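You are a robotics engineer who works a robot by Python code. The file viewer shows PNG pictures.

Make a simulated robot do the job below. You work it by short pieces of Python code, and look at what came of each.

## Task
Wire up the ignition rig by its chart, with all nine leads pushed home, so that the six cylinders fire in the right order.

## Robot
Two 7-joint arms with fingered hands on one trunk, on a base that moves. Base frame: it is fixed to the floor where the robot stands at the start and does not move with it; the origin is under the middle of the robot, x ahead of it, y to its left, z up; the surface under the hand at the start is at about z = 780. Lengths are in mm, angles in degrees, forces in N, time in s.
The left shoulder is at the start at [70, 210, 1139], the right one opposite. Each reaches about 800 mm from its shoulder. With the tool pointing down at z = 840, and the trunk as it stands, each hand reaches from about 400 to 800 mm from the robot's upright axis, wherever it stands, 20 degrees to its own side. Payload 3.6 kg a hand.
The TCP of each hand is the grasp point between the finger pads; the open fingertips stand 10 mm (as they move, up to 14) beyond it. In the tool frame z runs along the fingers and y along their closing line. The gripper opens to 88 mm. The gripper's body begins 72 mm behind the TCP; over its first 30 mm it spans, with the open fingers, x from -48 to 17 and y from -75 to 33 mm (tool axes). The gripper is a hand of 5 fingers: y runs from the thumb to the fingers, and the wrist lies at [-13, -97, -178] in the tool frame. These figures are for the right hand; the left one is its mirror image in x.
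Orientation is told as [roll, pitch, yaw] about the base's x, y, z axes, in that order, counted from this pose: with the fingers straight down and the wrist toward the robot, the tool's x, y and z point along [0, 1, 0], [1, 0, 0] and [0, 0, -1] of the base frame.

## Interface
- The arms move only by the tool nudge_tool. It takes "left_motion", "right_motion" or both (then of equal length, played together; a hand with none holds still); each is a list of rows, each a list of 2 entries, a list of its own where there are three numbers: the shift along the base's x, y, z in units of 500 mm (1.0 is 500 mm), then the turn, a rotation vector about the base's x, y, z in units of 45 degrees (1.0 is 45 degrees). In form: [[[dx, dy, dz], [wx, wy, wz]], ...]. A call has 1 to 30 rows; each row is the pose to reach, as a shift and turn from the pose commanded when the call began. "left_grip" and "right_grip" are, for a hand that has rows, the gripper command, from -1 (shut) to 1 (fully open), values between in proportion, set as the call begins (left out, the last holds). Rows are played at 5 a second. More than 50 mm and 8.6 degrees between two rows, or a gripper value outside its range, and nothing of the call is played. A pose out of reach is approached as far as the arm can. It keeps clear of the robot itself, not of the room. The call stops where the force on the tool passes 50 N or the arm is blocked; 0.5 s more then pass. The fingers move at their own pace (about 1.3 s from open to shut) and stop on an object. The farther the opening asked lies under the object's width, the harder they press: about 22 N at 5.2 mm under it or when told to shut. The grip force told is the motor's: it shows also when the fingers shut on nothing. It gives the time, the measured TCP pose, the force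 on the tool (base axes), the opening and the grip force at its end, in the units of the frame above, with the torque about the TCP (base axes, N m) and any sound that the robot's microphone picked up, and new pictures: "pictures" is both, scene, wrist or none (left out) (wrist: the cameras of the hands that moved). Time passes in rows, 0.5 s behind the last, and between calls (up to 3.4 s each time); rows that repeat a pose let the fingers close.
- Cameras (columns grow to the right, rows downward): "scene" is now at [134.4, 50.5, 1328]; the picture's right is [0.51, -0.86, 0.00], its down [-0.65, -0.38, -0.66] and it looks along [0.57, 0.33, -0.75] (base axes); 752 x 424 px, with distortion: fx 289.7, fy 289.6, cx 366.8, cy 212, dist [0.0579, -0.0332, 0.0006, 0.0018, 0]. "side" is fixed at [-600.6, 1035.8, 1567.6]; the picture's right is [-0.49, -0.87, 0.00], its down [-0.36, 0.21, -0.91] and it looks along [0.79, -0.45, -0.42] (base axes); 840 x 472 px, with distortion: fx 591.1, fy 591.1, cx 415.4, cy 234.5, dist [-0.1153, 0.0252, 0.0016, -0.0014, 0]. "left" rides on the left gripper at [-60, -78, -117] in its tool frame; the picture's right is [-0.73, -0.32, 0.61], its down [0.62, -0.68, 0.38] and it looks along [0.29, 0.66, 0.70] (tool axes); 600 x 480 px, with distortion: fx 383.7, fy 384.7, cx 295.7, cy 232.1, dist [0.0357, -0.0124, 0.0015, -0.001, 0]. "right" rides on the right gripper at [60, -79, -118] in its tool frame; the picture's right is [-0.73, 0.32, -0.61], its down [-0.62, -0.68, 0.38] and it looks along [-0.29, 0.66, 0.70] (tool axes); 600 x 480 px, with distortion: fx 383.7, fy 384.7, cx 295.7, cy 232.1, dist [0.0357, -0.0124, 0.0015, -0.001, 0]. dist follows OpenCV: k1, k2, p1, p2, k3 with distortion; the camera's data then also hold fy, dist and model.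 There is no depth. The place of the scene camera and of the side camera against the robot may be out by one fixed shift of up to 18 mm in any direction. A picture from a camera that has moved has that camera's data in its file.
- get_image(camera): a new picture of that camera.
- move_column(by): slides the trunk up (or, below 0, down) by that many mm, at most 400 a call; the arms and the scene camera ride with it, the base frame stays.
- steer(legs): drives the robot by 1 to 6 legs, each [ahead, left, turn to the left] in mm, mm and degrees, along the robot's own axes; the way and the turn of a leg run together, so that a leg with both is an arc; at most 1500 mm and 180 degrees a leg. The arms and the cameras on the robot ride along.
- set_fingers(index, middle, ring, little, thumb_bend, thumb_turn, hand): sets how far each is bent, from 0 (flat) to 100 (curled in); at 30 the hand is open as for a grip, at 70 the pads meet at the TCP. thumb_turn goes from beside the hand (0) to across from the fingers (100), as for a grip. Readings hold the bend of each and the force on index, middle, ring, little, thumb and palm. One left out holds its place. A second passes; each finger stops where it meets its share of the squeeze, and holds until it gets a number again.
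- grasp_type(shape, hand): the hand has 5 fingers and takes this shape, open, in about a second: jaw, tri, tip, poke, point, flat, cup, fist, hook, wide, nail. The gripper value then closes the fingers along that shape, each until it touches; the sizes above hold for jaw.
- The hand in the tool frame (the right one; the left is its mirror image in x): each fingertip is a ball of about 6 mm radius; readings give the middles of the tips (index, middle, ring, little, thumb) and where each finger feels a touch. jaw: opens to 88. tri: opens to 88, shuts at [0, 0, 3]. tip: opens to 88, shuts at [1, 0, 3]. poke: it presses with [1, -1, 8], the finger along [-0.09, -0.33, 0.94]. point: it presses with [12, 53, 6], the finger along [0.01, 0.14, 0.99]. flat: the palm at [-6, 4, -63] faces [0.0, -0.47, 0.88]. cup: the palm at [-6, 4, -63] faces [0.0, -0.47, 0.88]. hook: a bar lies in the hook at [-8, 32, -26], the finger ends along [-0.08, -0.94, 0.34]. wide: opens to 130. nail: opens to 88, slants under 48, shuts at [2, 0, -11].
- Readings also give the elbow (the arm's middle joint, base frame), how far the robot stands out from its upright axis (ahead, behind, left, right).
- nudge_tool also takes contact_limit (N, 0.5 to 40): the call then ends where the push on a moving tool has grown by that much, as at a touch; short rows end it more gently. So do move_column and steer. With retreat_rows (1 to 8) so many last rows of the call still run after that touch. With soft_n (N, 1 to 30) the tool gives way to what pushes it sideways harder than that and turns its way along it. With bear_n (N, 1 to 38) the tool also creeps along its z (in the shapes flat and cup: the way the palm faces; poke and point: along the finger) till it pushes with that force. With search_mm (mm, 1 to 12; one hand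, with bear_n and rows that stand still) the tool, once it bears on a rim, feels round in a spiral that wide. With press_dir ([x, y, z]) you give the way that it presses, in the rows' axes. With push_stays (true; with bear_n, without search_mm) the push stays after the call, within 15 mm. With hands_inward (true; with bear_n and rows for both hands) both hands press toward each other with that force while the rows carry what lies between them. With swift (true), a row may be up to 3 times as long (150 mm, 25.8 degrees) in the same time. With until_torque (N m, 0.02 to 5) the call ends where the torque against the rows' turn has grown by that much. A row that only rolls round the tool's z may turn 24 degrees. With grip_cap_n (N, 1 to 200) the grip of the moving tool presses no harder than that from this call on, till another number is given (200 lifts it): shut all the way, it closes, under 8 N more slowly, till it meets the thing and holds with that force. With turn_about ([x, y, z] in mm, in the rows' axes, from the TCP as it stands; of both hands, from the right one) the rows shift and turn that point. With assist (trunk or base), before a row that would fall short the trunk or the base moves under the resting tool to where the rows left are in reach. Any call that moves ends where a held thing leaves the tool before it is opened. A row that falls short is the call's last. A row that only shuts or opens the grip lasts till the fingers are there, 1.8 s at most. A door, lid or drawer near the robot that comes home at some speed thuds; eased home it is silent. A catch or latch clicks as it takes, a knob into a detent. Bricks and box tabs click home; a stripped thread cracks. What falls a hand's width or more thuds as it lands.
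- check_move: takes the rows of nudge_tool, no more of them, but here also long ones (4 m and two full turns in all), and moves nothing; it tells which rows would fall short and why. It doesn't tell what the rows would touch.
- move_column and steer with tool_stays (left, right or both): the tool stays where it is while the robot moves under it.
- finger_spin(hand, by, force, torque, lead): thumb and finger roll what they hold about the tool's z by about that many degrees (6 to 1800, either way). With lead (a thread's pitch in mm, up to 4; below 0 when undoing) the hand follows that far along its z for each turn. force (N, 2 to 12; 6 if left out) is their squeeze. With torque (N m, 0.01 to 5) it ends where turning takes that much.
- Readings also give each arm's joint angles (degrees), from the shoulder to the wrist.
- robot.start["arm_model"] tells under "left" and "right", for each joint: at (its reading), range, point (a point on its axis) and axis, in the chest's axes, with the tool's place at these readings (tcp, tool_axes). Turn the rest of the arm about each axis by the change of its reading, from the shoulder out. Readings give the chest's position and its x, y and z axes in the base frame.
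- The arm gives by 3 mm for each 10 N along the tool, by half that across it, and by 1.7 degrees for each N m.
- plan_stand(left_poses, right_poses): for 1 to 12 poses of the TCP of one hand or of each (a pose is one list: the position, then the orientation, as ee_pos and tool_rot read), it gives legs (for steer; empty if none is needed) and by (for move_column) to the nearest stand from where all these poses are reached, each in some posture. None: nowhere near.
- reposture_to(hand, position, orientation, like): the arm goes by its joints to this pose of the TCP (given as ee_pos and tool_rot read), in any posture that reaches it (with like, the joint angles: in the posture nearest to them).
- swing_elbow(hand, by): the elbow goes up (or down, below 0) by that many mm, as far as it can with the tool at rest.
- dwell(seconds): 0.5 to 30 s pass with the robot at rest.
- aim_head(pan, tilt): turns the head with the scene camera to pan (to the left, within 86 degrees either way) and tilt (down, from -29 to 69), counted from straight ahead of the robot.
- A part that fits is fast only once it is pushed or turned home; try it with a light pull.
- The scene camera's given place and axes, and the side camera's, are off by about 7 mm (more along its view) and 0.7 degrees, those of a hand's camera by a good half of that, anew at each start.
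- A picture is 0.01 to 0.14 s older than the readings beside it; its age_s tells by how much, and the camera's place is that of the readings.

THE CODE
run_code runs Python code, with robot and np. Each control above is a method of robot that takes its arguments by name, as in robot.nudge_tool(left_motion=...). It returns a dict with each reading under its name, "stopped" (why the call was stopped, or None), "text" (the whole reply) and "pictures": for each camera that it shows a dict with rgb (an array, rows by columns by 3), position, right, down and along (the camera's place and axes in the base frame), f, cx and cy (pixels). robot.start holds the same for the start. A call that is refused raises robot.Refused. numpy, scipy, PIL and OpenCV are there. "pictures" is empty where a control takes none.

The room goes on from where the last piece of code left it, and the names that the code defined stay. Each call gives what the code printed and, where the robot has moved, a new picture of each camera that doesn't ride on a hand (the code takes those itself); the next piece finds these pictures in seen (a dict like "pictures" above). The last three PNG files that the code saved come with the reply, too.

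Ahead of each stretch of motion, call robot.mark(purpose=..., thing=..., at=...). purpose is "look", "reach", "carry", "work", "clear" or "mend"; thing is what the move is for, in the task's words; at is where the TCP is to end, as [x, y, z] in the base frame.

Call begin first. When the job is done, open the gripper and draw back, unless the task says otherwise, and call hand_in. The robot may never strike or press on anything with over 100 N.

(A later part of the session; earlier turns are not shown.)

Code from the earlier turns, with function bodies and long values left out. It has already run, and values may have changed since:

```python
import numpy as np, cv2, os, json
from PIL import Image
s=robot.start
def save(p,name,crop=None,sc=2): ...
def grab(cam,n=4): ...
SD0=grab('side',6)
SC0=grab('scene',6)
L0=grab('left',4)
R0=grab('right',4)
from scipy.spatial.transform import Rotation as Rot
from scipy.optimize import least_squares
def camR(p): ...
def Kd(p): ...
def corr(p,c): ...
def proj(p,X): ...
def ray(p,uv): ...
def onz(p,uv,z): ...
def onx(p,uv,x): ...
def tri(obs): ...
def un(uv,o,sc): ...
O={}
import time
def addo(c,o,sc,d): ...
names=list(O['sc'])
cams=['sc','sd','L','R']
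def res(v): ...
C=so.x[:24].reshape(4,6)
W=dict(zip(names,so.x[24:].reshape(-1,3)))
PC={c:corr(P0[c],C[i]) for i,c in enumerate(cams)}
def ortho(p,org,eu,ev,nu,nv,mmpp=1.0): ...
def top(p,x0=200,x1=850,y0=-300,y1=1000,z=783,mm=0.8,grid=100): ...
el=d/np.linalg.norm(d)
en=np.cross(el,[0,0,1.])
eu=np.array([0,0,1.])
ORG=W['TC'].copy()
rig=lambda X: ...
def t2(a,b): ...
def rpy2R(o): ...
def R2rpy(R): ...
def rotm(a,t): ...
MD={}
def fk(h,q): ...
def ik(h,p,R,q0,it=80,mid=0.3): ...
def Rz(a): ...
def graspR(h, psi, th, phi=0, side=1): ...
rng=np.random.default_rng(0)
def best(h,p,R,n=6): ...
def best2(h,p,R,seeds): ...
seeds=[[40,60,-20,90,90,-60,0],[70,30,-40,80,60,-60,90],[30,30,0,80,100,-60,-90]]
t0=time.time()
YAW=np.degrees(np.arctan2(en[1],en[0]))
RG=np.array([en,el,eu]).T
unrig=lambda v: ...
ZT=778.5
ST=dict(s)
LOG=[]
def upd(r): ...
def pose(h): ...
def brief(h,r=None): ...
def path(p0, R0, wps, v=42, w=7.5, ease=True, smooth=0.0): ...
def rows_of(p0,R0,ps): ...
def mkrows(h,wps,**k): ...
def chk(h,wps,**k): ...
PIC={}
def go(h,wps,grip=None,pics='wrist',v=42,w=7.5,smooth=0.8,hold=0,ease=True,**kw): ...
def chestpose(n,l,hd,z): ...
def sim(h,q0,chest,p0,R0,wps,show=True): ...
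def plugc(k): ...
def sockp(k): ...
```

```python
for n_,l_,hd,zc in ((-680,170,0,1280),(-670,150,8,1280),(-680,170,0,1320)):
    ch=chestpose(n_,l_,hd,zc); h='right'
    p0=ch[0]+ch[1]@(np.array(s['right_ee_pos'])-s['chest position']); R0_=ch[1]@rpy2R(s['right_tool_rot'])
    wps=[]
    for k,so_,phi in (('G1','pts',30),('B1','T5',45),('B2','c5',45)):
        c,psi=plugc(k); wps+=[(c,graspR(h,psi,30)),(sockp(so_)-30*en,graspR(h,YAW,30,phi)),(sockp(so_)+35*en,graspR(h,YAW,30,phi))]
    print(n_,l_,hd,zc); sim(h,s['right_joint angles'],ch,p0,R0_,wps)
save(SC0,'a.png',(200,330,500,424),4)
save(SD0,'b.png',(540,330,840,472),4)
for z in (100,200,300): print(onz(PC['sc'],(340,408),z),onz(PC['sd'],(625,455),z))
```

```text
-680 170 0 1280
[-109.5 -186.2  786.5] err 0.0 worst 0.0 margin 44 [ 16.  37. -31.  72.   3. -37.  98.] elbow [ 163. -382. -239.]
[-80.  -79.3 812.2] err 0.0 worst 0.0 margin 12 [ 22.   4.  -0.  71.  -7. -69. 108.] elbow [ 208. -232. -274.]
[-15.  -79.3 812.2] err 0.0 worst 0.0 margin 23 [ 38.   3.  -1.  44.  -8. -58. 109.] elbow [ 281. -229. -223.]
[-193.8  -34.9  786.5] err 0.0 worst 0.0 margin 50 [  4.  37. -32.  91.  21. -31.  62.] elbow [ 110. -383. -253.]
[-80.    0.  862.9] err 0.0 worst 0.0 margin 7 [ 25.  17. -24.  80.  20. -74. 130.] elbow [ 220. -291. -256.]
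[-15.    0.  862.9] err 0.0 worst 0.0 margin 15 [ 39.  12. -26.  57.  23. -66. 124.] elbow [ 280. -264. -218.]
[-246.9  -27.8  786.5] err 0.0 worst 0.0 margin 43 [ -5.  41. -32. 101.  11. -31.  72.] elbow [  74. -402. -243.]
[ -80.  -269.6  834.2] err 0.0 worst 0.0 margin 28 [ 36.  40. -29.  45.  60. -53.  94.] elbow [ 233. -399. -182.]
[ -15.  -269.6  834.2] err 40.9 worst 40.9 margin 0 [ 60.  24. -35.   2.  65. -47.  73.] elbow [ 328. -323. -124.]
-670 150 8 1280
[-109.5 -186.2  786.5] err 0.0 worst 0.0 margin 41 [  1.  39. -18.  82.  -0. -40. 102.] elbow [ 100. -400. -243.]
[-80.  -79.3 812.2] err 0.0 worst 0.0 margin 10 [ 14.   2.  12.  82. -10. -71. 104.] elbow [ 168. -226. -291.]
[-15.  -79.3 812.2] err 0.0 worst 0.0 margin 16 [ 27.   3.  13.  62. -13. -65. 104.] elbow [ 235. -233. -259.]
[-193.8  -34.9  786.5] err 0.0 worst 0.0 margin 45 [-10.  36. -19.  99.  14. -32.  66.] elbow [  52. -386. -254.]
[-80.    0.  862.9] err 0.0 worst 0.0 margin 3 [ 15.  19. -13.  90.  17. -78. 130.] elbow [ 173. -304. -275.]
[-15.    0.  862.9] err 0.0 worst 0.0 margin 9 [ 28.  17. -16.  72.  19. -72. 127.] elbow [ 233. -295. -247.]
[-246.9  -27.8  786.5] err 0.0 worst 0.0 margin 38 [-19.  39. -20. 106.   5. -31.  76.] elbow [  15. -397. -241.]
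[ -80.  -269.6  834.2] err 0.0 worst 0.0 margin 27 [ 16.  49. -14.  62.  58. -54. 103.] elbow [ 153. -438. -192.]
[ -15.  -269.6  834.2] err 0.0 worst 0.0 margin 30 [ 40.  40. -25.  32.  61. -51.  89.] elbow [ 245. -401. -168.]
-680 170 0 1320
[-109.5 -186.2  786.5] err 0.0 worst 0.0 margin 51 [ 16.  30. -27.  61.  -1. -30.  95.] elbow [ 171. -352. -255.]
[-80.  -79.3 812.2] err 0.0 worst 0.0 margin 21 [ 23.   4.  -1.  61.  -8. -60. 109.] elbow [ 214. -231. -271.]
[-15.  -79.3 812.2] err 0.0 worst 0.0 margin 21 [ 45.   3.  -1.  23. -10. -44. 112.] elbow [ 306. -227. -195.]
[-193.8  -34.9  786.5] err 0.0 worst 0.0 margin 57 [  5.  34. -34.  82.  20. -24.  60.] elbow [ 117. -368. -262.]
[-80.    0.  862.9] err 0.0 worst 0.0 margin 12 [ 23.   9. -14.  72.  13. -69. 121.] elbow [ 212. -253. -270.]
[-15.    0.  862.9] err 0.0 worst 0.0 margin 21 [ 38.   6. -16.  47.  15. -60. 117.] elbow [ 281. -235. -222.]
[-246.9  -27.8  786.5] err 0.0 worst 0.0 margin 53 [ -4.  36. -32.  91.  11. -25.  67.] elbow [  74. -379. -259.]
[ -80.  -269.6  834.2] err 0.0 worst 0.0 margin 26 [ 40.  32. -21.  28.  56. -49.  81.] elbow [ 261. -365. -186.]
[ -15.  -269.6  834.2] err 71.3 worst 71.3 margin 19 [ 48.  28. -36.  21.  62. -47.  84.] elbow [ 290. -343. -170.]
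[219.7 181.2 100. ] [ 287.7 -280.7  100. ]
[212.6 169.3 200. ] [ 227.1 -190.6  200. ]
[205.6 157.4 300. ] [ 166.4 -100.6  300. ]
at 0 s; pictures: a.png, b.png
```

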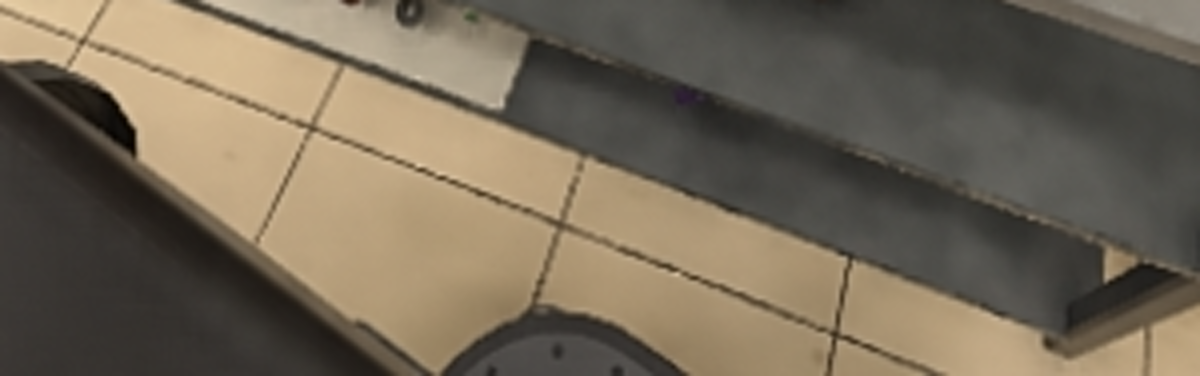

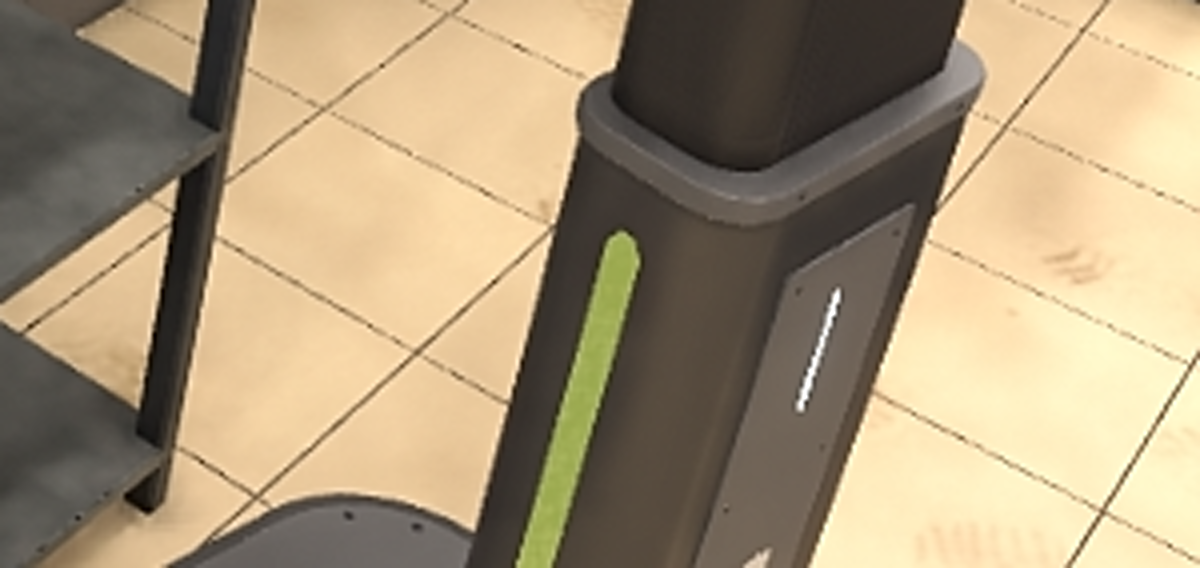

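```python
def leg_to(n,l,hd=0):
    x,y,h0=ST['robot x, y, heading']; t=unrig([n,l,0]); d=Rz(-h0)@(t-[x,y,0]); a=np.radians(YAW+hd-h0)
    V=np.eye(2) if abs(a)<1e-4 else np.array([[np.sin(a)/a,-(1-np.cos(a))/a],[(1-np.cos(a))/a,np.sin(a)/a]])
    u=np.linalg.solve(V,d[:2]); return [float(u[0]),float(u[1]),float(np.degrees(a))]
def where():
    x,y,h0=ST['robot x, y, heading']; print('robot rig',rig([x,y,ST['chest position'][2]]),'hd %.1f'%(h0-YAW))
c,psi=plugc('G1')
robot.mark(purpose='reach',thing='green lead, first plug',at=c.tolist())
upd(robot.move_column(by=140))
lg=leg_to(-670,150); print(lg)
r=upd(robot.steer(legs=[lg])); print(r['text']); where()
r=upd(robot.aim_head(pan=-12,tilt=52)); 
```

```text
[14.139633893027995, 407.99068794318254, 11.861558090157033]
time_s: 5.7
left_ee_pos: [244.0, 903.8, 1316.1]
left_tool_rot: [-0.2, 0.1, 11.8]
left_wrist_force: [0.1, 0.2, 0.4]
left_wrist_torque: [-0.01, -0.01, -0.01]
left_gripper_width: 87.4
left_gripper_force: 0.0
left_shape: jaw
left_bend: [30.0, 30.0, 30.0, 30.0, 30.0, 97.0]
left_finger forces: [0.0, 0.0, 0.0, 0.1, 0.0, 0.1]
left_fingertips: [[-5.2, 49.2, 2.0], [9.0, 49.0, 2.3], [23.1, 49.6, 0.1], [36.0, 48.3, -16.1], [0.0, -50.2, 1.5]]
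left_joint angles: [45.5, 114.5, -16.7, 113.5, 110.1, -74.3, 15.3]
left_elbow: [-126.2, 884.9, 1380.8]
right_ee_pos: [367.5, 519.8, 1370.4]
right_tool_rot: [-0.2, 0.0, 11.7]
right_wrist_force: [-0.3, -0.8, 1.0]
right_wrist_torque: [0.01, 0.01, -0.01]
right_gripper_width: 87.4
right_gripper_force: 0.0
right_shape: jaw
right_bend: [30.0, 30.0, 30.0, 30.0, 30.0, 97.0]
right_finger forces: [0.0, 0.0, 0.1, 0.0, 0.0, 0.1]
right_fingertips: [[5.3, 48.0, 1.5], [-8.6, 50.4, 3.0], [-23.3, 50.1, -0.1], [-35.8, 48.6, -16.2], [-0.2, -50.3, 0.6]]
right_joint angles: [148.9, 15.1, -102.0, 100.1, 110.0, -80.9, 81.1]
right_elbow: [256.1, 192.3, 1536.5]
trunk travel left (down, up): [-814.0, 126.0]
robot x, y, heading: [-28.4, 401.2, 12.0]
stands out: [474.0, 267.0, 566.0, 317.0]
chest position: [-26.2, 405.8, 1277.9]
chest axes: [[0.9788, 0.2048, -0.0015], [-0.2048, 0.9788, -0.0025], [0.001, 0.0028, 1.0]]
head pan, tilt: [30.4, 48.6]
robot rig [-674.7  144.6 1277.9] hd 0.5
at 7 s; pictures: scene, side
```

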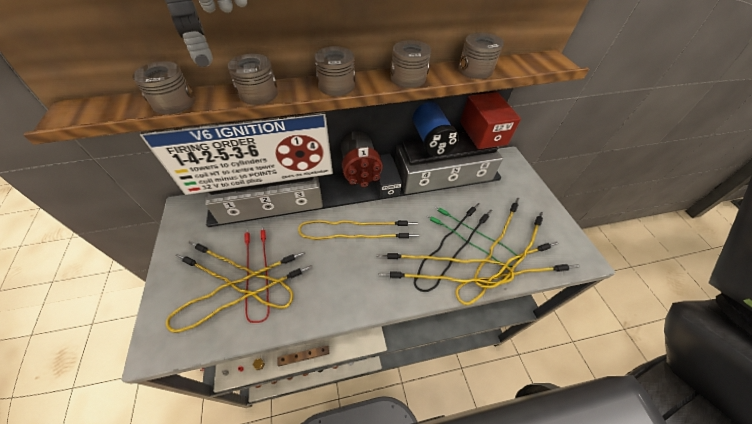

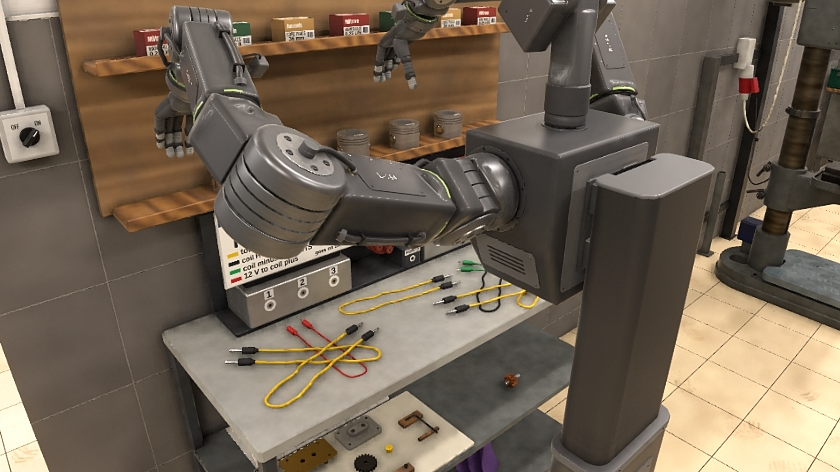

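```python
SOCK=names[:18]
CAM={'scene':C[0].copy(),'side':C[1].copy(),'left':C[2].copy(),'right':C[3].copy()}
def cp(p,cam): return corr(p,CAM[cam])
def ringfit(p,k,rad=9,guess=None):
    # find socket k in corrected picture p by radial symmetry in the rig plane; returns uv, offset(l,z), score
    mm=0.25; Rr={'c':13.5,'T':6.0}.get(k[0],10.0); N=int((Rr+rad+2)/mm); X=W[k] if guess is None else guess
    im=ortho(p,X+N*mm*(el+eu),-el,-eu,2*N+1,2*N+1,mm).astype(np.float32)
    M=int(Rr/mm); yy,xx=np.mgrid[-M:M+1,-M:M+1]; rr=np.hypot(xx,yy)*mm
    if k[0]=='T':
        g=im[...,0]-0.5*im[...,1]-0.5*im[...,2]; T=(rr>4.6).astype(np.float32)
    else:
        g=im.mean(2); a,b=(5.8,11) if k[0]=='c' else ((5,9) if k=='HT' else (4.5,8)); T=((rr>a)&(rr<b)).astype(np.float32)
    T=cv2.GaussianBlur(T,(0,0),3); msk=(rr<=Rr).astype(np.float32)
    sc=np.nan_to_num(cv2.matchTemplate(g,T,cv2.TM_CCOEFF_NORMED,mask=msk),posinf=0,neginf=0); _,mx,_,loc=cv2.minMaxLoc(sc)
    off=-(np.array(loc)+M-N)*mm; uv=proj(p,X+off[0]*el+off[1]*eu)[0]
    cv2.circle(im,(loc[0]+M,loc[1]+M),3,(0,255,0),-1)
    return uv,off,mx,cv2.resize(im.clip(0,255).astype(np.uint8),(100,100))
def inview(p,X,m=8):
    uv=proj(p,X)[0]; h_,w_=p['rgb'].shape[:2]; Y=camR(p)@(X-p['position'])
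    return Y[2]>30 and np.hypot(Y[0],Y[1])<1.6*Y[2] and m<uv[0]<w_-m and m<uv[1]<h_-m
OBS=[]
def findsock(praw,cam,thr=0.72,rad=7,add=True,skip=()):
    p=cp(praw,cam); d={}; tiles=[]; txt=[]
    for k in SOCK:
        if inview(p,W[k]) and k not in skip:
            uv,off,mx,t=ringfit(p,k,rad); ok=mx>thr and np.abs(off).max()<rad
            cv2.putText(t,k,(2,12),0,.4,(0,255,0) if ok else (255,0,255),1); tiles.append(t)
            if ok: d[k]=uv; txt.append('%s(%.1f,%.1f|%.2f)'%(k,off[0],off[1],mx))
    print(cam,' '.join(txt))
    if add and d: OBS.append((cam,{a:b for a,b in praw.items() if a!='rgb'},d))
    tiles+= [np.zeros((100,100,3),np.uint8)]*(18-len(tiles)); return np.hstack(tiles)
SC1=grab('scene');L1=grab('left');R1=grab('right')
T=[findsock(p,c) for p,c in ((SC0,'scene'),(SD0,'side'),(L0,'left'),(R0,'right'),(SC1,'scene'),(L1,'left'),(R1,'right'))]
Image.fromarray(np.vstack(T)).save('a.png')
save(np.hstack([L1['rgb'],R1['rgb']]),'b.png',sc=1.5)
```

```text
scene HT(0.0,-0.2|0.95) T1(0.2,-1.2|0.90) T4(1.2,-0.8|0.92) T2(0.2,0.0|0.88) T6(0.8,-0.8|0.90) TC(1.0,-0.5|0.92)
side minus(-0.2,0.0|0.79) plus(0.0,0.2|0.75) HT(-0.5,-0.2|0.90) T1(0.2,-1.2|0.90) T3(0.8,0.2|0.89) T6(0.5,-1.5|0.88) TC(-0.5,-0.8|0.85)
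left HT(-0.5,-0.5|0.95) T1(-0.2,-1.0|0.93) T4(0.5,-0.5|0.94) T2(0.5,0.5|0.91) T5(0.5,-0.2|0.92) T3(0.2,0.2|0.91) T6(0.2,-1.0|0.94) TC(0.2,-1.0|0.94)
right HT(0.0,-1.0|0.95)
scene HT(-1.5,-4.8|0.84) T1(1.0,-6.0|0.88) T4(1.2,-5.8|0.91) T6(1.5,-6.0|0.90) TC(1.2,-6.0|0.84)
left 
right
at 7 s; pictures: a.png, b.png
```

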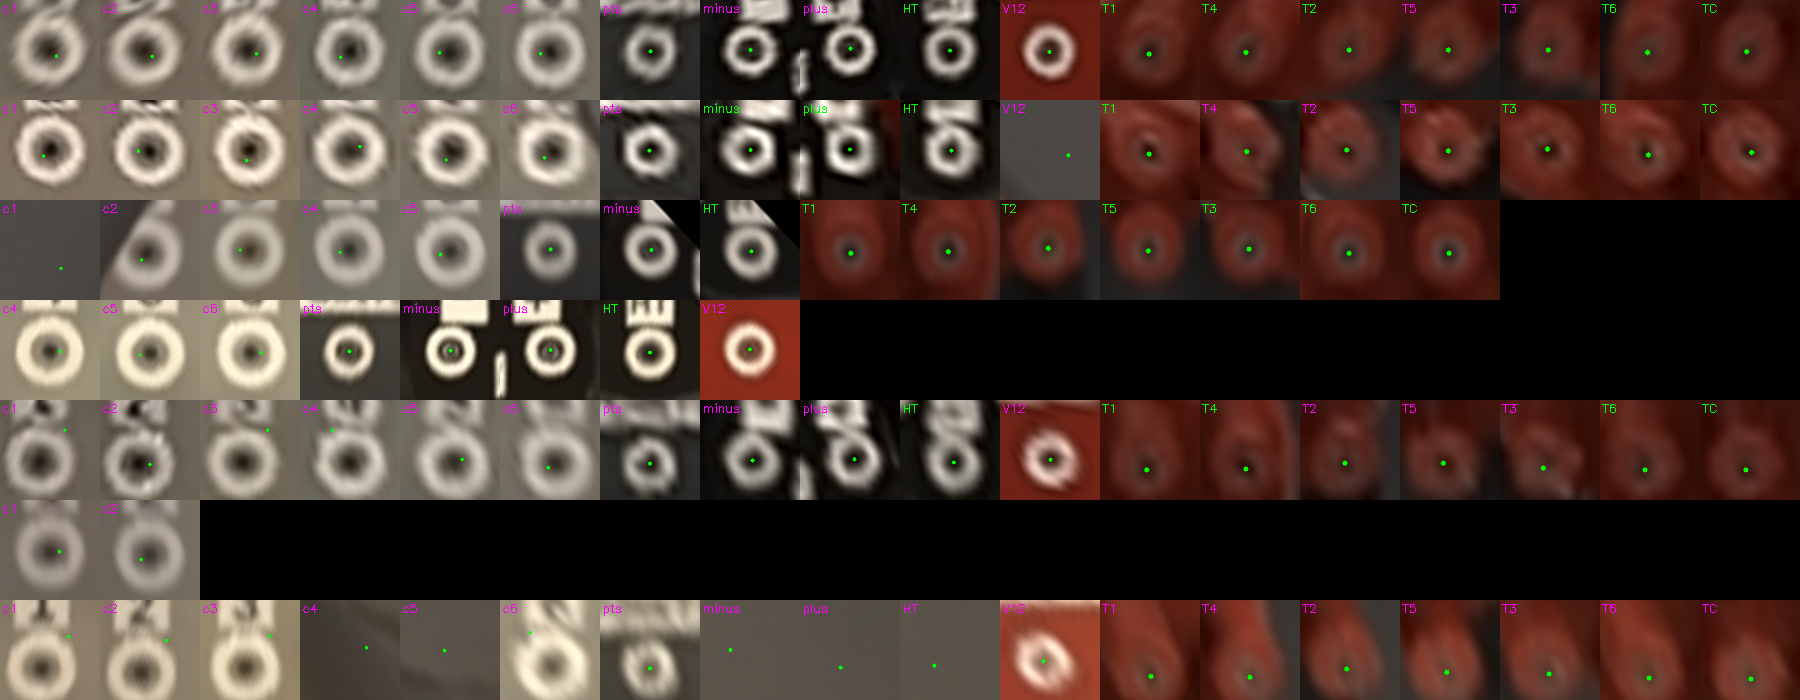

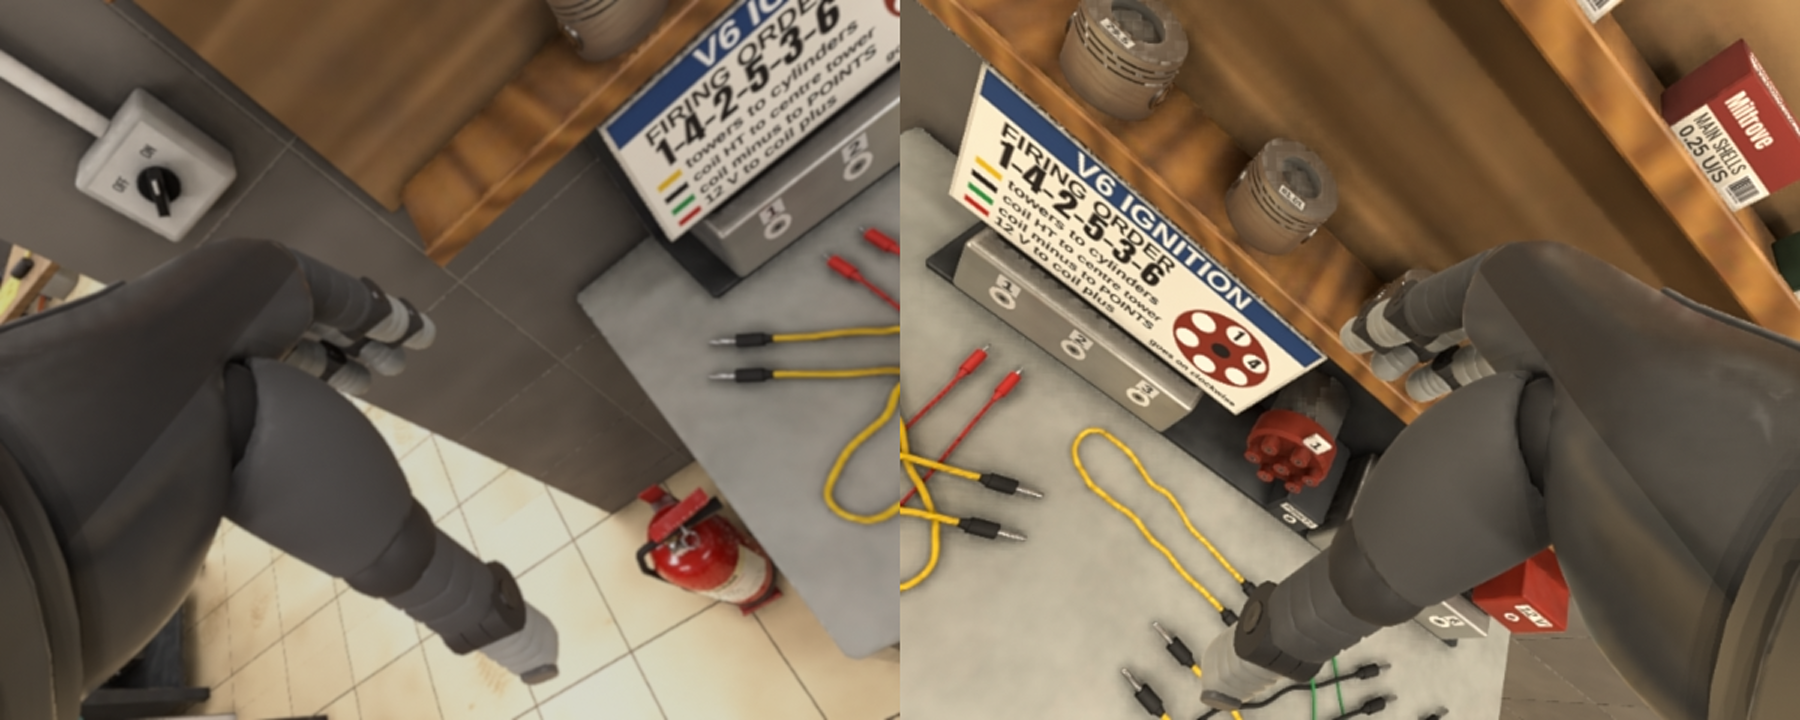

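```python
def ringfit(p,k,rad=9,guess=None):
    mm=0.25; Rr={'c':17.5,'T':6.0}.get(k[0],11.5); N=int((Rr+rad+2)/mm); X=W[k] if guess is None else guess
    im=ortho(p,X+N*mm*(el+eu),-el,-eu,2*N+1,2*N+1,mm).astype(np.float32)
    M=int(Rr/mm); yy,xx=np.mgrid[-M:M+1,-M:M+1]; rr=np.hypot(xx,yy)*mm
    if k[0]=='T':
        g=im[...,0]-0.5*im[...,1]-0.5*im[...,2]; T=(rr>4.6).astype(np.float32)
    else:
        g=im.mean(2); a,b=(8.2,15) if k[0]=='c' else (5.3,9.4); T=((rr>a)&(rr<b)).astype(np.float32)
        if k[0]=='c': T+=0.45*((rr>b)|((rr>3)&(rr<a)))
    T=cv2.GaussianBlur(T,(0,0),4); msk=(rr<=Rr).astype(np.float32)
    sc=np.nan_to_num(cv2.matchTemplate(g,T,cv2.TM_CCOEFF_NORMED,mask=msk),posinf=0,neginf=0); _,mx,_,loc=cv2.minMaxLoc(sc)
    off=-(np.array(loc)+M-N)*mm; uv=proj(p,X+off[0]*el+off[1]*eu)[0]
    cv2.circle(im,(loc[0]+M,loc[1]+M),3,(0,255,0),-1)
    return uv,off,mx,cv2.resize(im.clip(0,255).astype(np.uint8),(100,100))
OBS=[]
T=[findsock(p,c,rad=12,thr=.78) for p,c in ((SC0,'scene'),(SD0,'side'),(L0,'left'),(R0,'right'),(SC1,'scene'),(L1,'left'),(R1,'right'))]
Image.fromarray(np.vstack(T)).save('a.png')
for i,c in enumerate(cams):
    OBS[i][2].update({k:v for k,v in O[c].items() if k not in SOCK})
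CN=['scene','side','left','right']
PRI=dict(scene=[8,8,10,.5,.5,.5],side=[8,8,10,.5,.5,.5],left=[2.3,2.3,3,.3,.3,.3],right=[2.3,2.3,3,.3,.3,.3])
SH=np.zeros(3); EXTRA=[]
def cp(p,cam,c=None,sh=None):
    q=corr(p,CAM[cam] if c is None else c)
    if cam=='scene': q['position']=q['position']+(SH if sh is None else sh)
    return q
def bundle(verbose=True):
    global SH,en,el,YAW,RG,ORG
    nO=len(OBS); nP=len(names)
    def res(v):
        Cc=v[:24].reshape(4,6); sh=v[24:27]; X=v[27:27+3*nP].reshape(-1,3); E=v[27+3*nP:].reshape(nO,6); r=[sh/6]
        for i,c in enumerate(CN): r.append(Cc[i]/PRI[c])
        for j,(c,p,d) in enumerate(OBS):
            q=corr(cp(p,c,Cc[CN.index(c)],sh),E[j]); ks=list(d); sg=np.array([0.5 if k not in SOCK or k[0]=='T' else 0.25 for k in ks])[:,None]
            r.append(((proj(q,X[[names.index(k) for k in ks]])-np.array([d[k] for k in ks]))/sg).ravel()); r.append(E[j]/([.5]*3+[.08]*3))
        g=lambda k:X[names.index(k)]
        zc=np.array([g('c%d'%i)[2] for i in range(1,7)]); r.append((zc-zc.mean())/0.1)
        dd=g('c1')-g('c6'); l_=dd/np.linalg.norm(dd); n_=np.cross(l_,eu)
        nn=X[:18]@n_; r.append((nn-nn.mean())/0.3)
        for i,k in enumerate(['T1','T4','T2','T5','T3','T6']):
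            rad=np.linalg.norm(g('T1')-g('T5'))/2; r.append((g(k)-g('TC')-rad*(np.cos(i*np.pi/3)*eu-np.sin(i*np.pi/3)*l_))/0.15)
        zc=np.array([g(k+'n')[2] for k in ['A1','A2','B1','B2','C1','C2','D1','D2','E1','E2','F1','F2','K1','K2']]); r.append((zc-zc.mean())/1.)
        for f in EXTRA: r.append(f(Cc,g,zc))
        return np.concatenate(r)
    v0=np.r_[np.array([CAM[c] for c in CN]).ravel(),SH,np.array([W[k] for k in names]).ravel(),np.zeros(6*nO)]
    so=least_squares(res,v0,loss='soft_l1',x_scale='jac',max_nfev=15)
    for i,c in enumerate(CN): CAM[c]=so.x[6*i:6*i+6]
    SH=so.x[24:27]; W.update(zip(names,so.x[27:27+3*nP].reshape(-1,3))); E=so.x[27+3*nP:].reshape(nO,6)
    d=W['c1']-W['c6']; d[2]=0; el=d/np.linalg.norm(d); en=np.cross(el,eu); YAW=np.degrees(np.arctan2(en[1],en[0])); RG=np.array([en,el,eu]).T; ORG=W['TC']*[1,1,0]
    if verbose:
        print('rms',np.sqrt(np.mean(so.fun**2)).round(2),'yaw',YAW.round(2),'ORG',ORG,'SH',SH)
        for c in CN: print(c,[round(x,2) for x in CAM[c]])
        print('pose resid',np.abs(E[:,:3]).max(1),(10*np.abs(E[:,3:]).max(1)))
        print({k:rig(W[k]).round(1).tolist() for k in SOCK}); print('neck z',np.mean([W[k+'n'][2] for k in ['A1','A2','B1','B2','C1','C2','D1','D2','E1','E2','F1','F2','K1','K2']]))
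t0=time.time(); bundle(); print(time.time()-t0)
```

```text
scene c1(0.2,0.2|0.93) c2(2.2,-0.5|0.95) c3(1.0,0.2|0.93) c4(0.0,-0.5|0.96) c5(0.0,-1.0|0.95) c6(-0.2,-1.0|0.95) pts(-0.2,-0.5|0.94) minus(-0.2,0.0|0.96) plus(0.0,0.5|0.96) HT(0.0,-0.5|0.95) V12(0.2,-0.5|0.98) T1(0.2,-1.2|0.92) T4(1.2,-0.8|0.94) T2(0.2,0.0|0.91) T6(0.8,-0.8|0.93) TC(1.0,-0.5|0.95)
side c1(-0.2,0.2|0.97) c2(0.2,-0.5|0.97) c3(0.0,0.0|0.95) c4(0.0,0.0|0.95) c5(-0.8,-0.8|0.95) c6(-0.8,-0.5|0.93) pts(-0.2,-0.2|0.94) minus(0.2,0.0|0.90) plus(-0.2,0.5|0.87) HT(-0.5,-0.2|0.88) T1(0.2,-1.2|0.92) T3(0.5,0.0|0.91) T6(0.5,-1.5|0.90) TC(-0.5,-0.8|0.87)
left c3(0.2,-0.2|0.96) c4(0.0,0.2|0.96) c5(-0.2,-0.5|0.95) pts(-0.2,0.0|0.93) minus(-0.2,0.0|0.95) HT(-0.5,-0.5|0.92) T1(-0.2,-1.0|0.96) T4(0.5,-0.5|0.96) T2(0.5,0.5|0.94) T5(0.5,-0.2|0.94) T3(0.2,0.2|0.94) T6(0.2,-1.0|0.96) TC(0.2,-1.0|0.96)
right c4(0.0,-0.5|0.97) c5(-0.2,-1.2|0.97) c6(-0.5,-1.2|0.96) pts(0.2,-0.5|0.97) minus(-0.2,-0.5|0.95) plus(-0.2,-0.2|0.96) HT(0.0,-1.2|0.95) V12(0.0,0.2|0.98)
scene c1(4.8,-5.2|0.95) c2(4.8,-6.5|0.93) c3(3.2,-5.5|0.95) c4(-0.5,-5.5|0.93) c5(-1.8,-6.0|0.92) c6(-2.8,-6.0|0.91) pts(0.0,-5.8|0.92) minus(-1.0,-4.0|0.89) plus(-1.8,-3.5|0.89) HT(-1.5,-4.8|0.83) V12(-0.2,-3.5|0.91) T1(1.0,-6.0|0.91) T4(1.2,-5.8|0.93) T6(1.5,-6.0|0.93) TC(1.2,-6.0|0.86)
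left c1(-0.2,-0.8|0.94) c2(0.0,-2.0|0.92)
right c1(3.8,-8.0|0.92) c2(3.8,-10.2|0.93) c3(2.0,-8.0|0.93) c6(-1.0,-7.2|0.92) pts(0.2,-7.0|0.84) V12(2.5,-4.5|0.84) T1(-0.2,-8.0|0.87) T6(0.2,-8.5|0.88) TC(-0.2,-8.8|0.84)
rms 0.48 yaw 11.62 ORG [660.4 393.6   0. ] SH [  0.7 -10.2  -0.3]
scene [np.float64(4.78), np.float64(3.51), np.float64(-4.96), np.float64(0.83), np.float64(-0.79), np.float64(-0.12)]
side [np.float64(3.5), np.float64(7.67), np.float64(2.14), np.float64(-0.07), np.float64(-0.01), np.float64(0.3)]
left [np.float64(0.9), np.float64(0.68), np.float64(-3.11), np.float64(0.04), np.float64(0.12), np.float64(0.03)]
right [np.float64(0.0), np.float64(-3.68), np.float64(0.94), np.float64(-0.06), np.float64(-0.48), np.float64(0.37)]
pose resid [0.1 0.  0.1 0.2 0.1 0.1 0.2] [0.1 0.1 0.3 0.5 0.2 0.3 0.9]
{'c1': [0.0, 360.2, 833.9], 'c2': [0.0, 270.2, 833.9], 'c3': [0.0, 180.2, 833.9], 'c4': [-0.0, -180.2, 833.9], 'c5': [0.0, -270.4, 833.9], 'c6': [0.0, -360.6, 833.9], 'pts': [0.1, -80.1, 812.0], 'minus': [0.1, -179.0, 975.7], 'plus': [0.0, -231.3, 975.7], 'HT': [0.1, -205.2, 947.8], 'V12': [0.0, -360.8, 963.8], 'T1': [-0.0, -0.0, 938.3], 'T4': [-0.0, -32.8, 919.3], 'T2': [-0.0, -32.8, 881.4], 'T5': [-0.0, -0.0, 862.5], 'T3': [0.0, 32.8, 881.4], 'T6': [-0.0, 32.8, 919.4], 'TC': [0.0, 0.0, 900.4]}
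neck z 785.6755923999069
7.527895927429199
at 7 s; pictures: a.png
```

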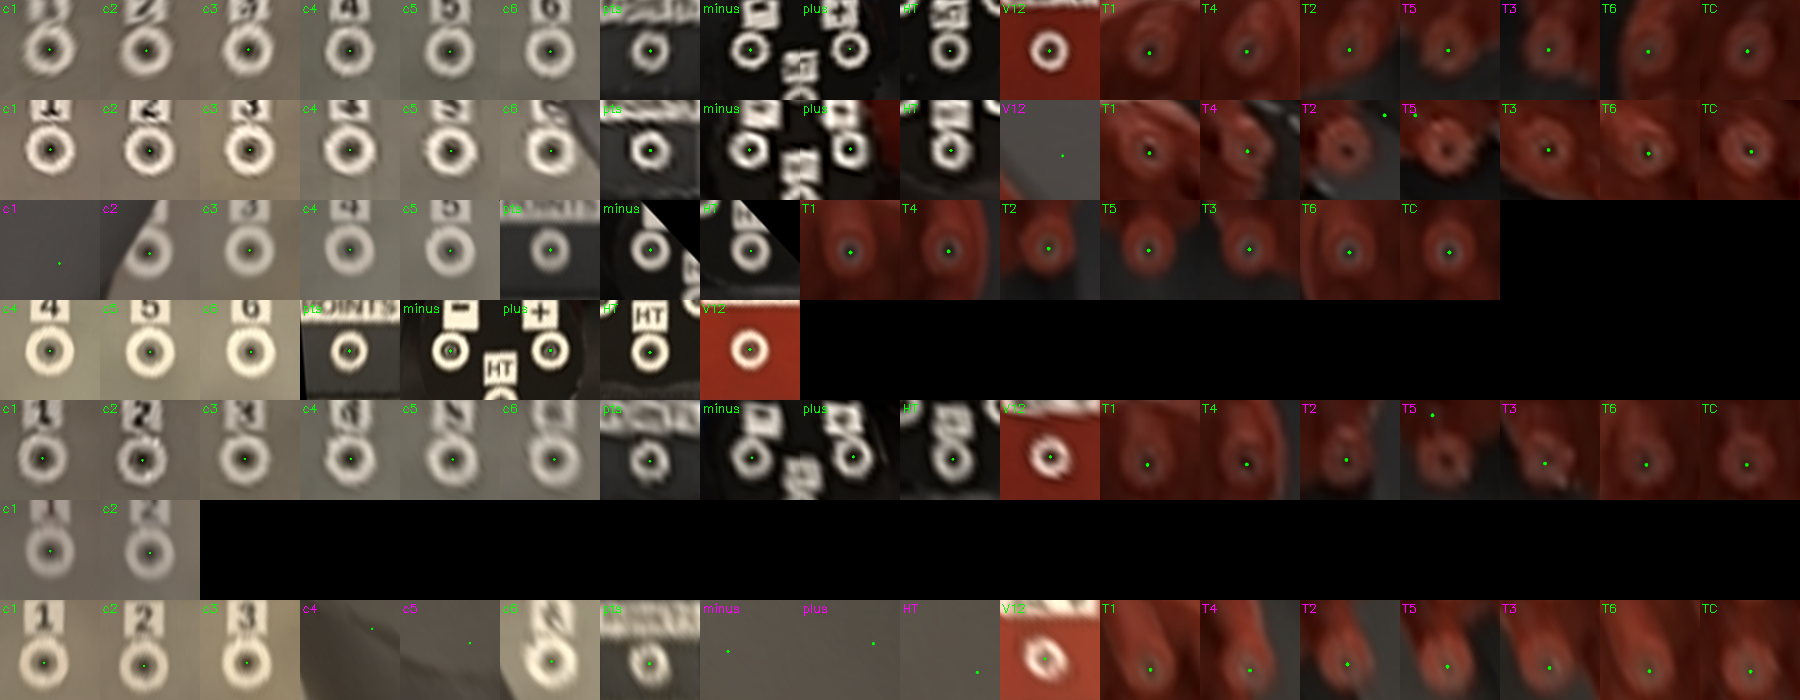

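```python
ZT=778.0
h='right'; c,psi=plugc('G1'); print(c,psi)
Rg=graspR(h,psi,30); hov=c-Rg[:,2]*75
r=chk(h,[(hov,Rg)])
```

```text
[591.6 188.5 786. ] 49.41177084855277
18 rows: every row is in reach
right fingertips at the last pose, as now bent (base frame): [[607.0, 131.0, 851.0], [601.0, 121.0, 843.0], [592.0, 111.0, 838.0], [578.0, 97.0, 846.0], [529.0, 191.0, 849.0]]
at 7 s; pictures: scene, side
```

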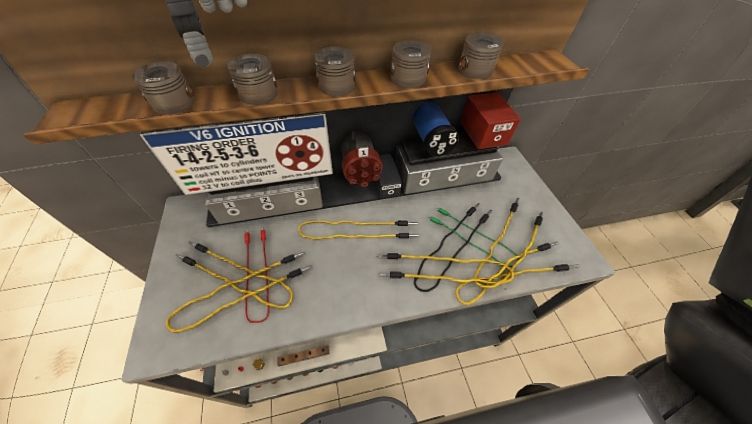

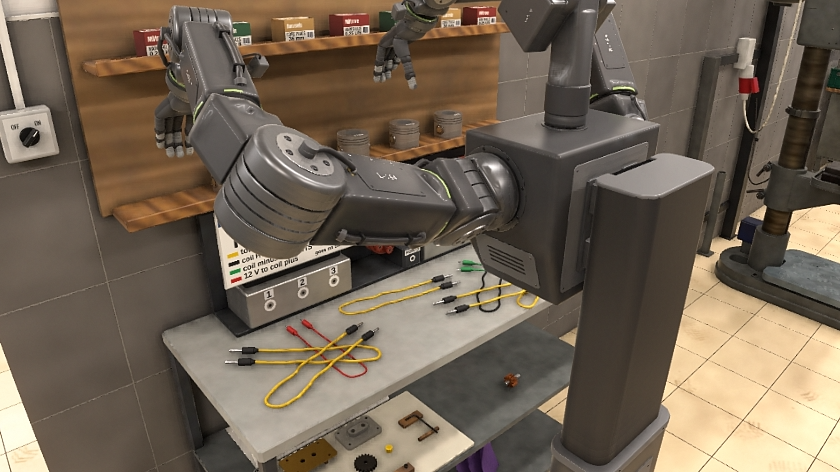

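```python
gv=lambda w:w/44-1
robot.mark(purpose='reach',thing='green lead, first plug',at=c.tolist())
r=upd(robot.grasp_type(shape='tip',hand='right')); print(ST['right_fingertips'],ST['right_bend'])
r=go(h,[(hov,Rg)],grip=gv(28)); print(ST['right_fingertips'],ST['right_bend'],ST['chest position'])
Rp=grab('right'); save(Rp,'a.png'); SCp=grab('scene'); save(SCp,'b.png',(330,100,560,300),5)
```

```text
[[-0.1, 49.2, 2.0], [-7.0, -2.9, -34.8], [-20.4, -6.7, -41.4], [-30.7, -7.8, -47.2], [-0.2, -50.3, 0.6]] [31.0, 90.0, 92.0, 93.0, 33.0, 97.0]
t 13.0 stop None | right [566.4, 158.6, 850.0] [29.9, 0.1, -40.5] F [-0.1, -0.1, 0.2] T [0.0, 0.05, 0.02] w 30.2 g 0.1 q [  66.   62. -113.   95.    5.  -44.  154.]
[[0.4, 19.7, 3.6], [-7.0, -3.7, -39.0], [-20.9, -6.2, -45.6], [-30.0, -6.9, -52.3], [0.3, -21.0, 1.7]] [58.0, 93.0, 95.0, 96.0, 57.0, 100.0] [-25.6, 403.0, 1277.4]
at 13 s; pictures: scene, side, a.png, b.png
```

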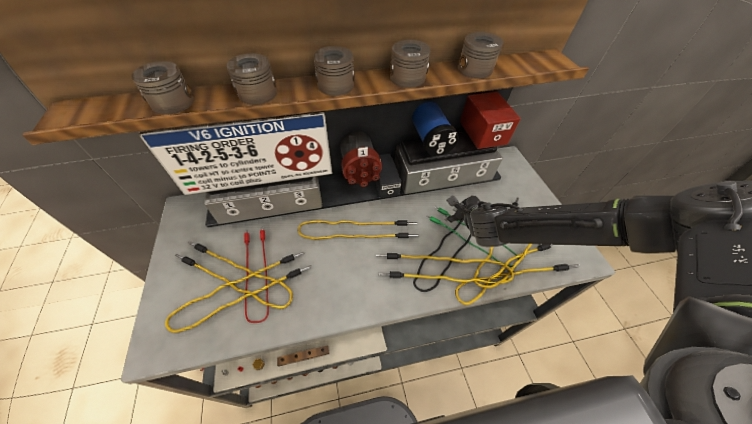

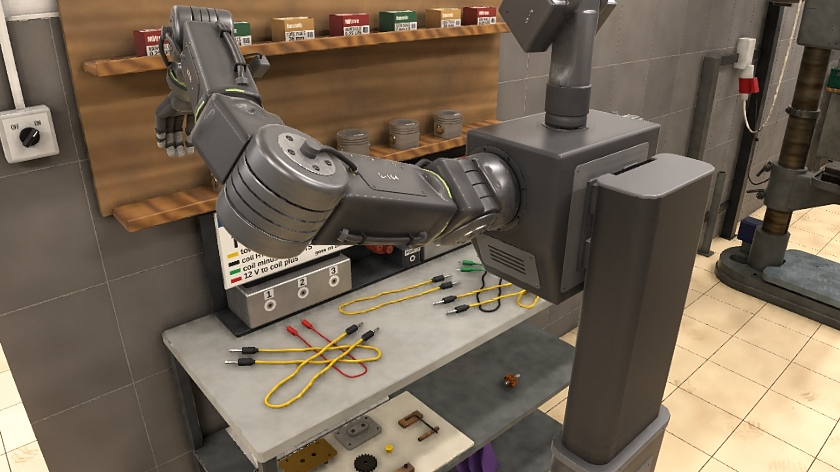

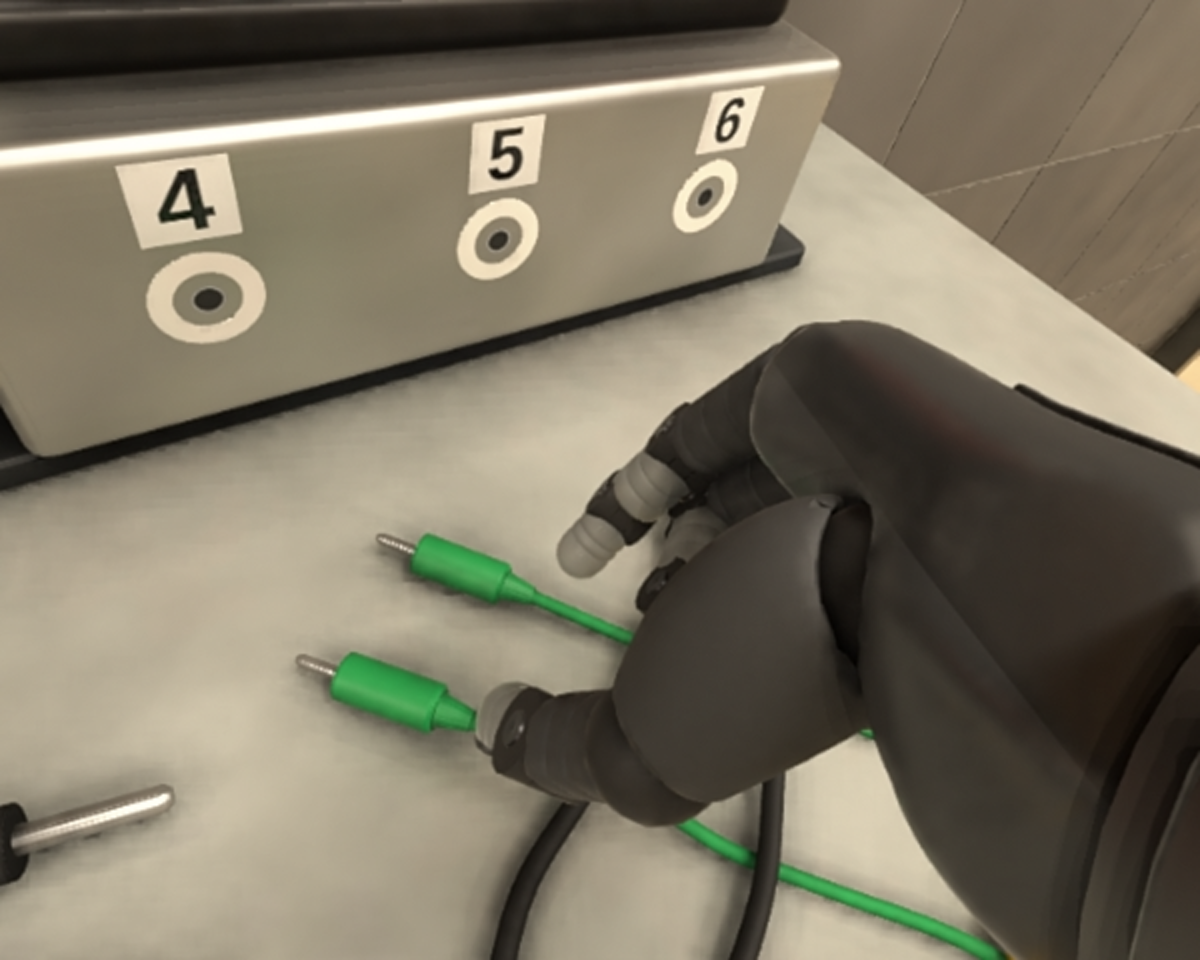

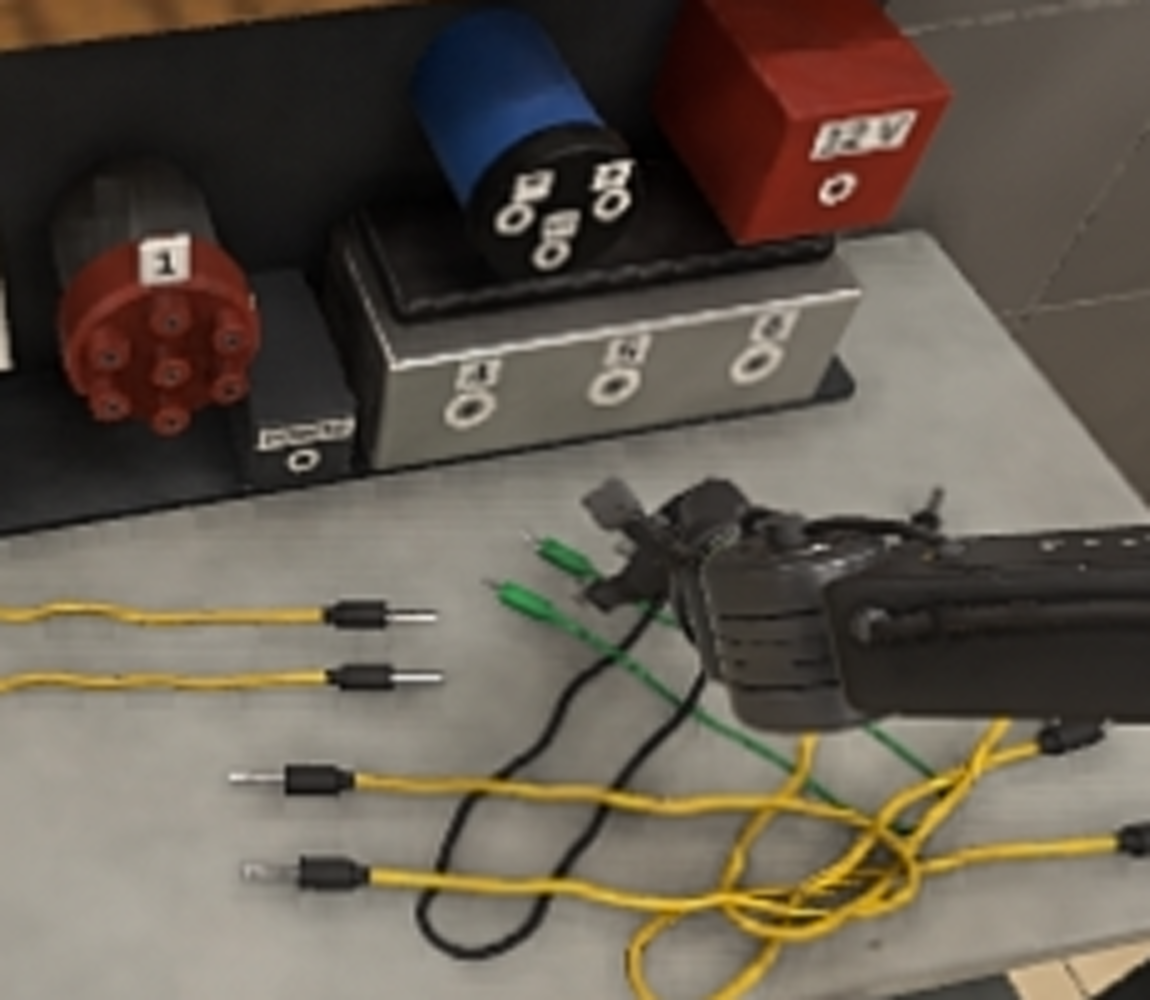

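```python
T=findsock(Rp,'right',rad=8,thr=.78)
def draw_tips(p,h,im,sc,o=(0,0)):
    p0,R0=pose(h)
    for t in (ST[h+'_fingertips'][0],ST[h+'_fingertips'][4]):
        X=p0+R0@np.array(t); uv=proj(p,X)[0]; d=np.linalg.norm(X-p['position'])
        cv2.circle(im,tuple(np.round(((uv-o)+.5)*sc-.5).astype(int)),int(6/d*p['f']*sc),(255,0,255),1)
def zoom(p,crop,sc):
    return cv2.resize(np.ascontiguousarray(p['rgb'][crop[1]:crop[3],crop[0]:crop[2]]),None,fx=sc,fy=sc,interpolation=cv2.INTER_CUBIC)
im=zoom(Rp,(130,220,370,410),6); q=cp(Rp,'right'); draw_tips(q,'right',im,6,(130,220))
for k in ('G1n','G1t','G2n','G2t'):
    cv2.drawMarker(im,tuple(np.round((proj(q,W[k])[0]-(130,220)+.5)*6).astype(int)),(255,0,0),cv2.MARKER_CROSS,14,1)
Image.fromarray(im).save('a.png')
Image.fromarray(top(q,540,680,110,290,z=784,mm=0.15,grid=20)).save('b.png')
```

```text
right c4(-0.8,-0.2|0.94) c5(-1.5,-0.2|0.94) c6(-2.2,-0.2|0.95)
at 13 s; pictures: a.png, b.png
```

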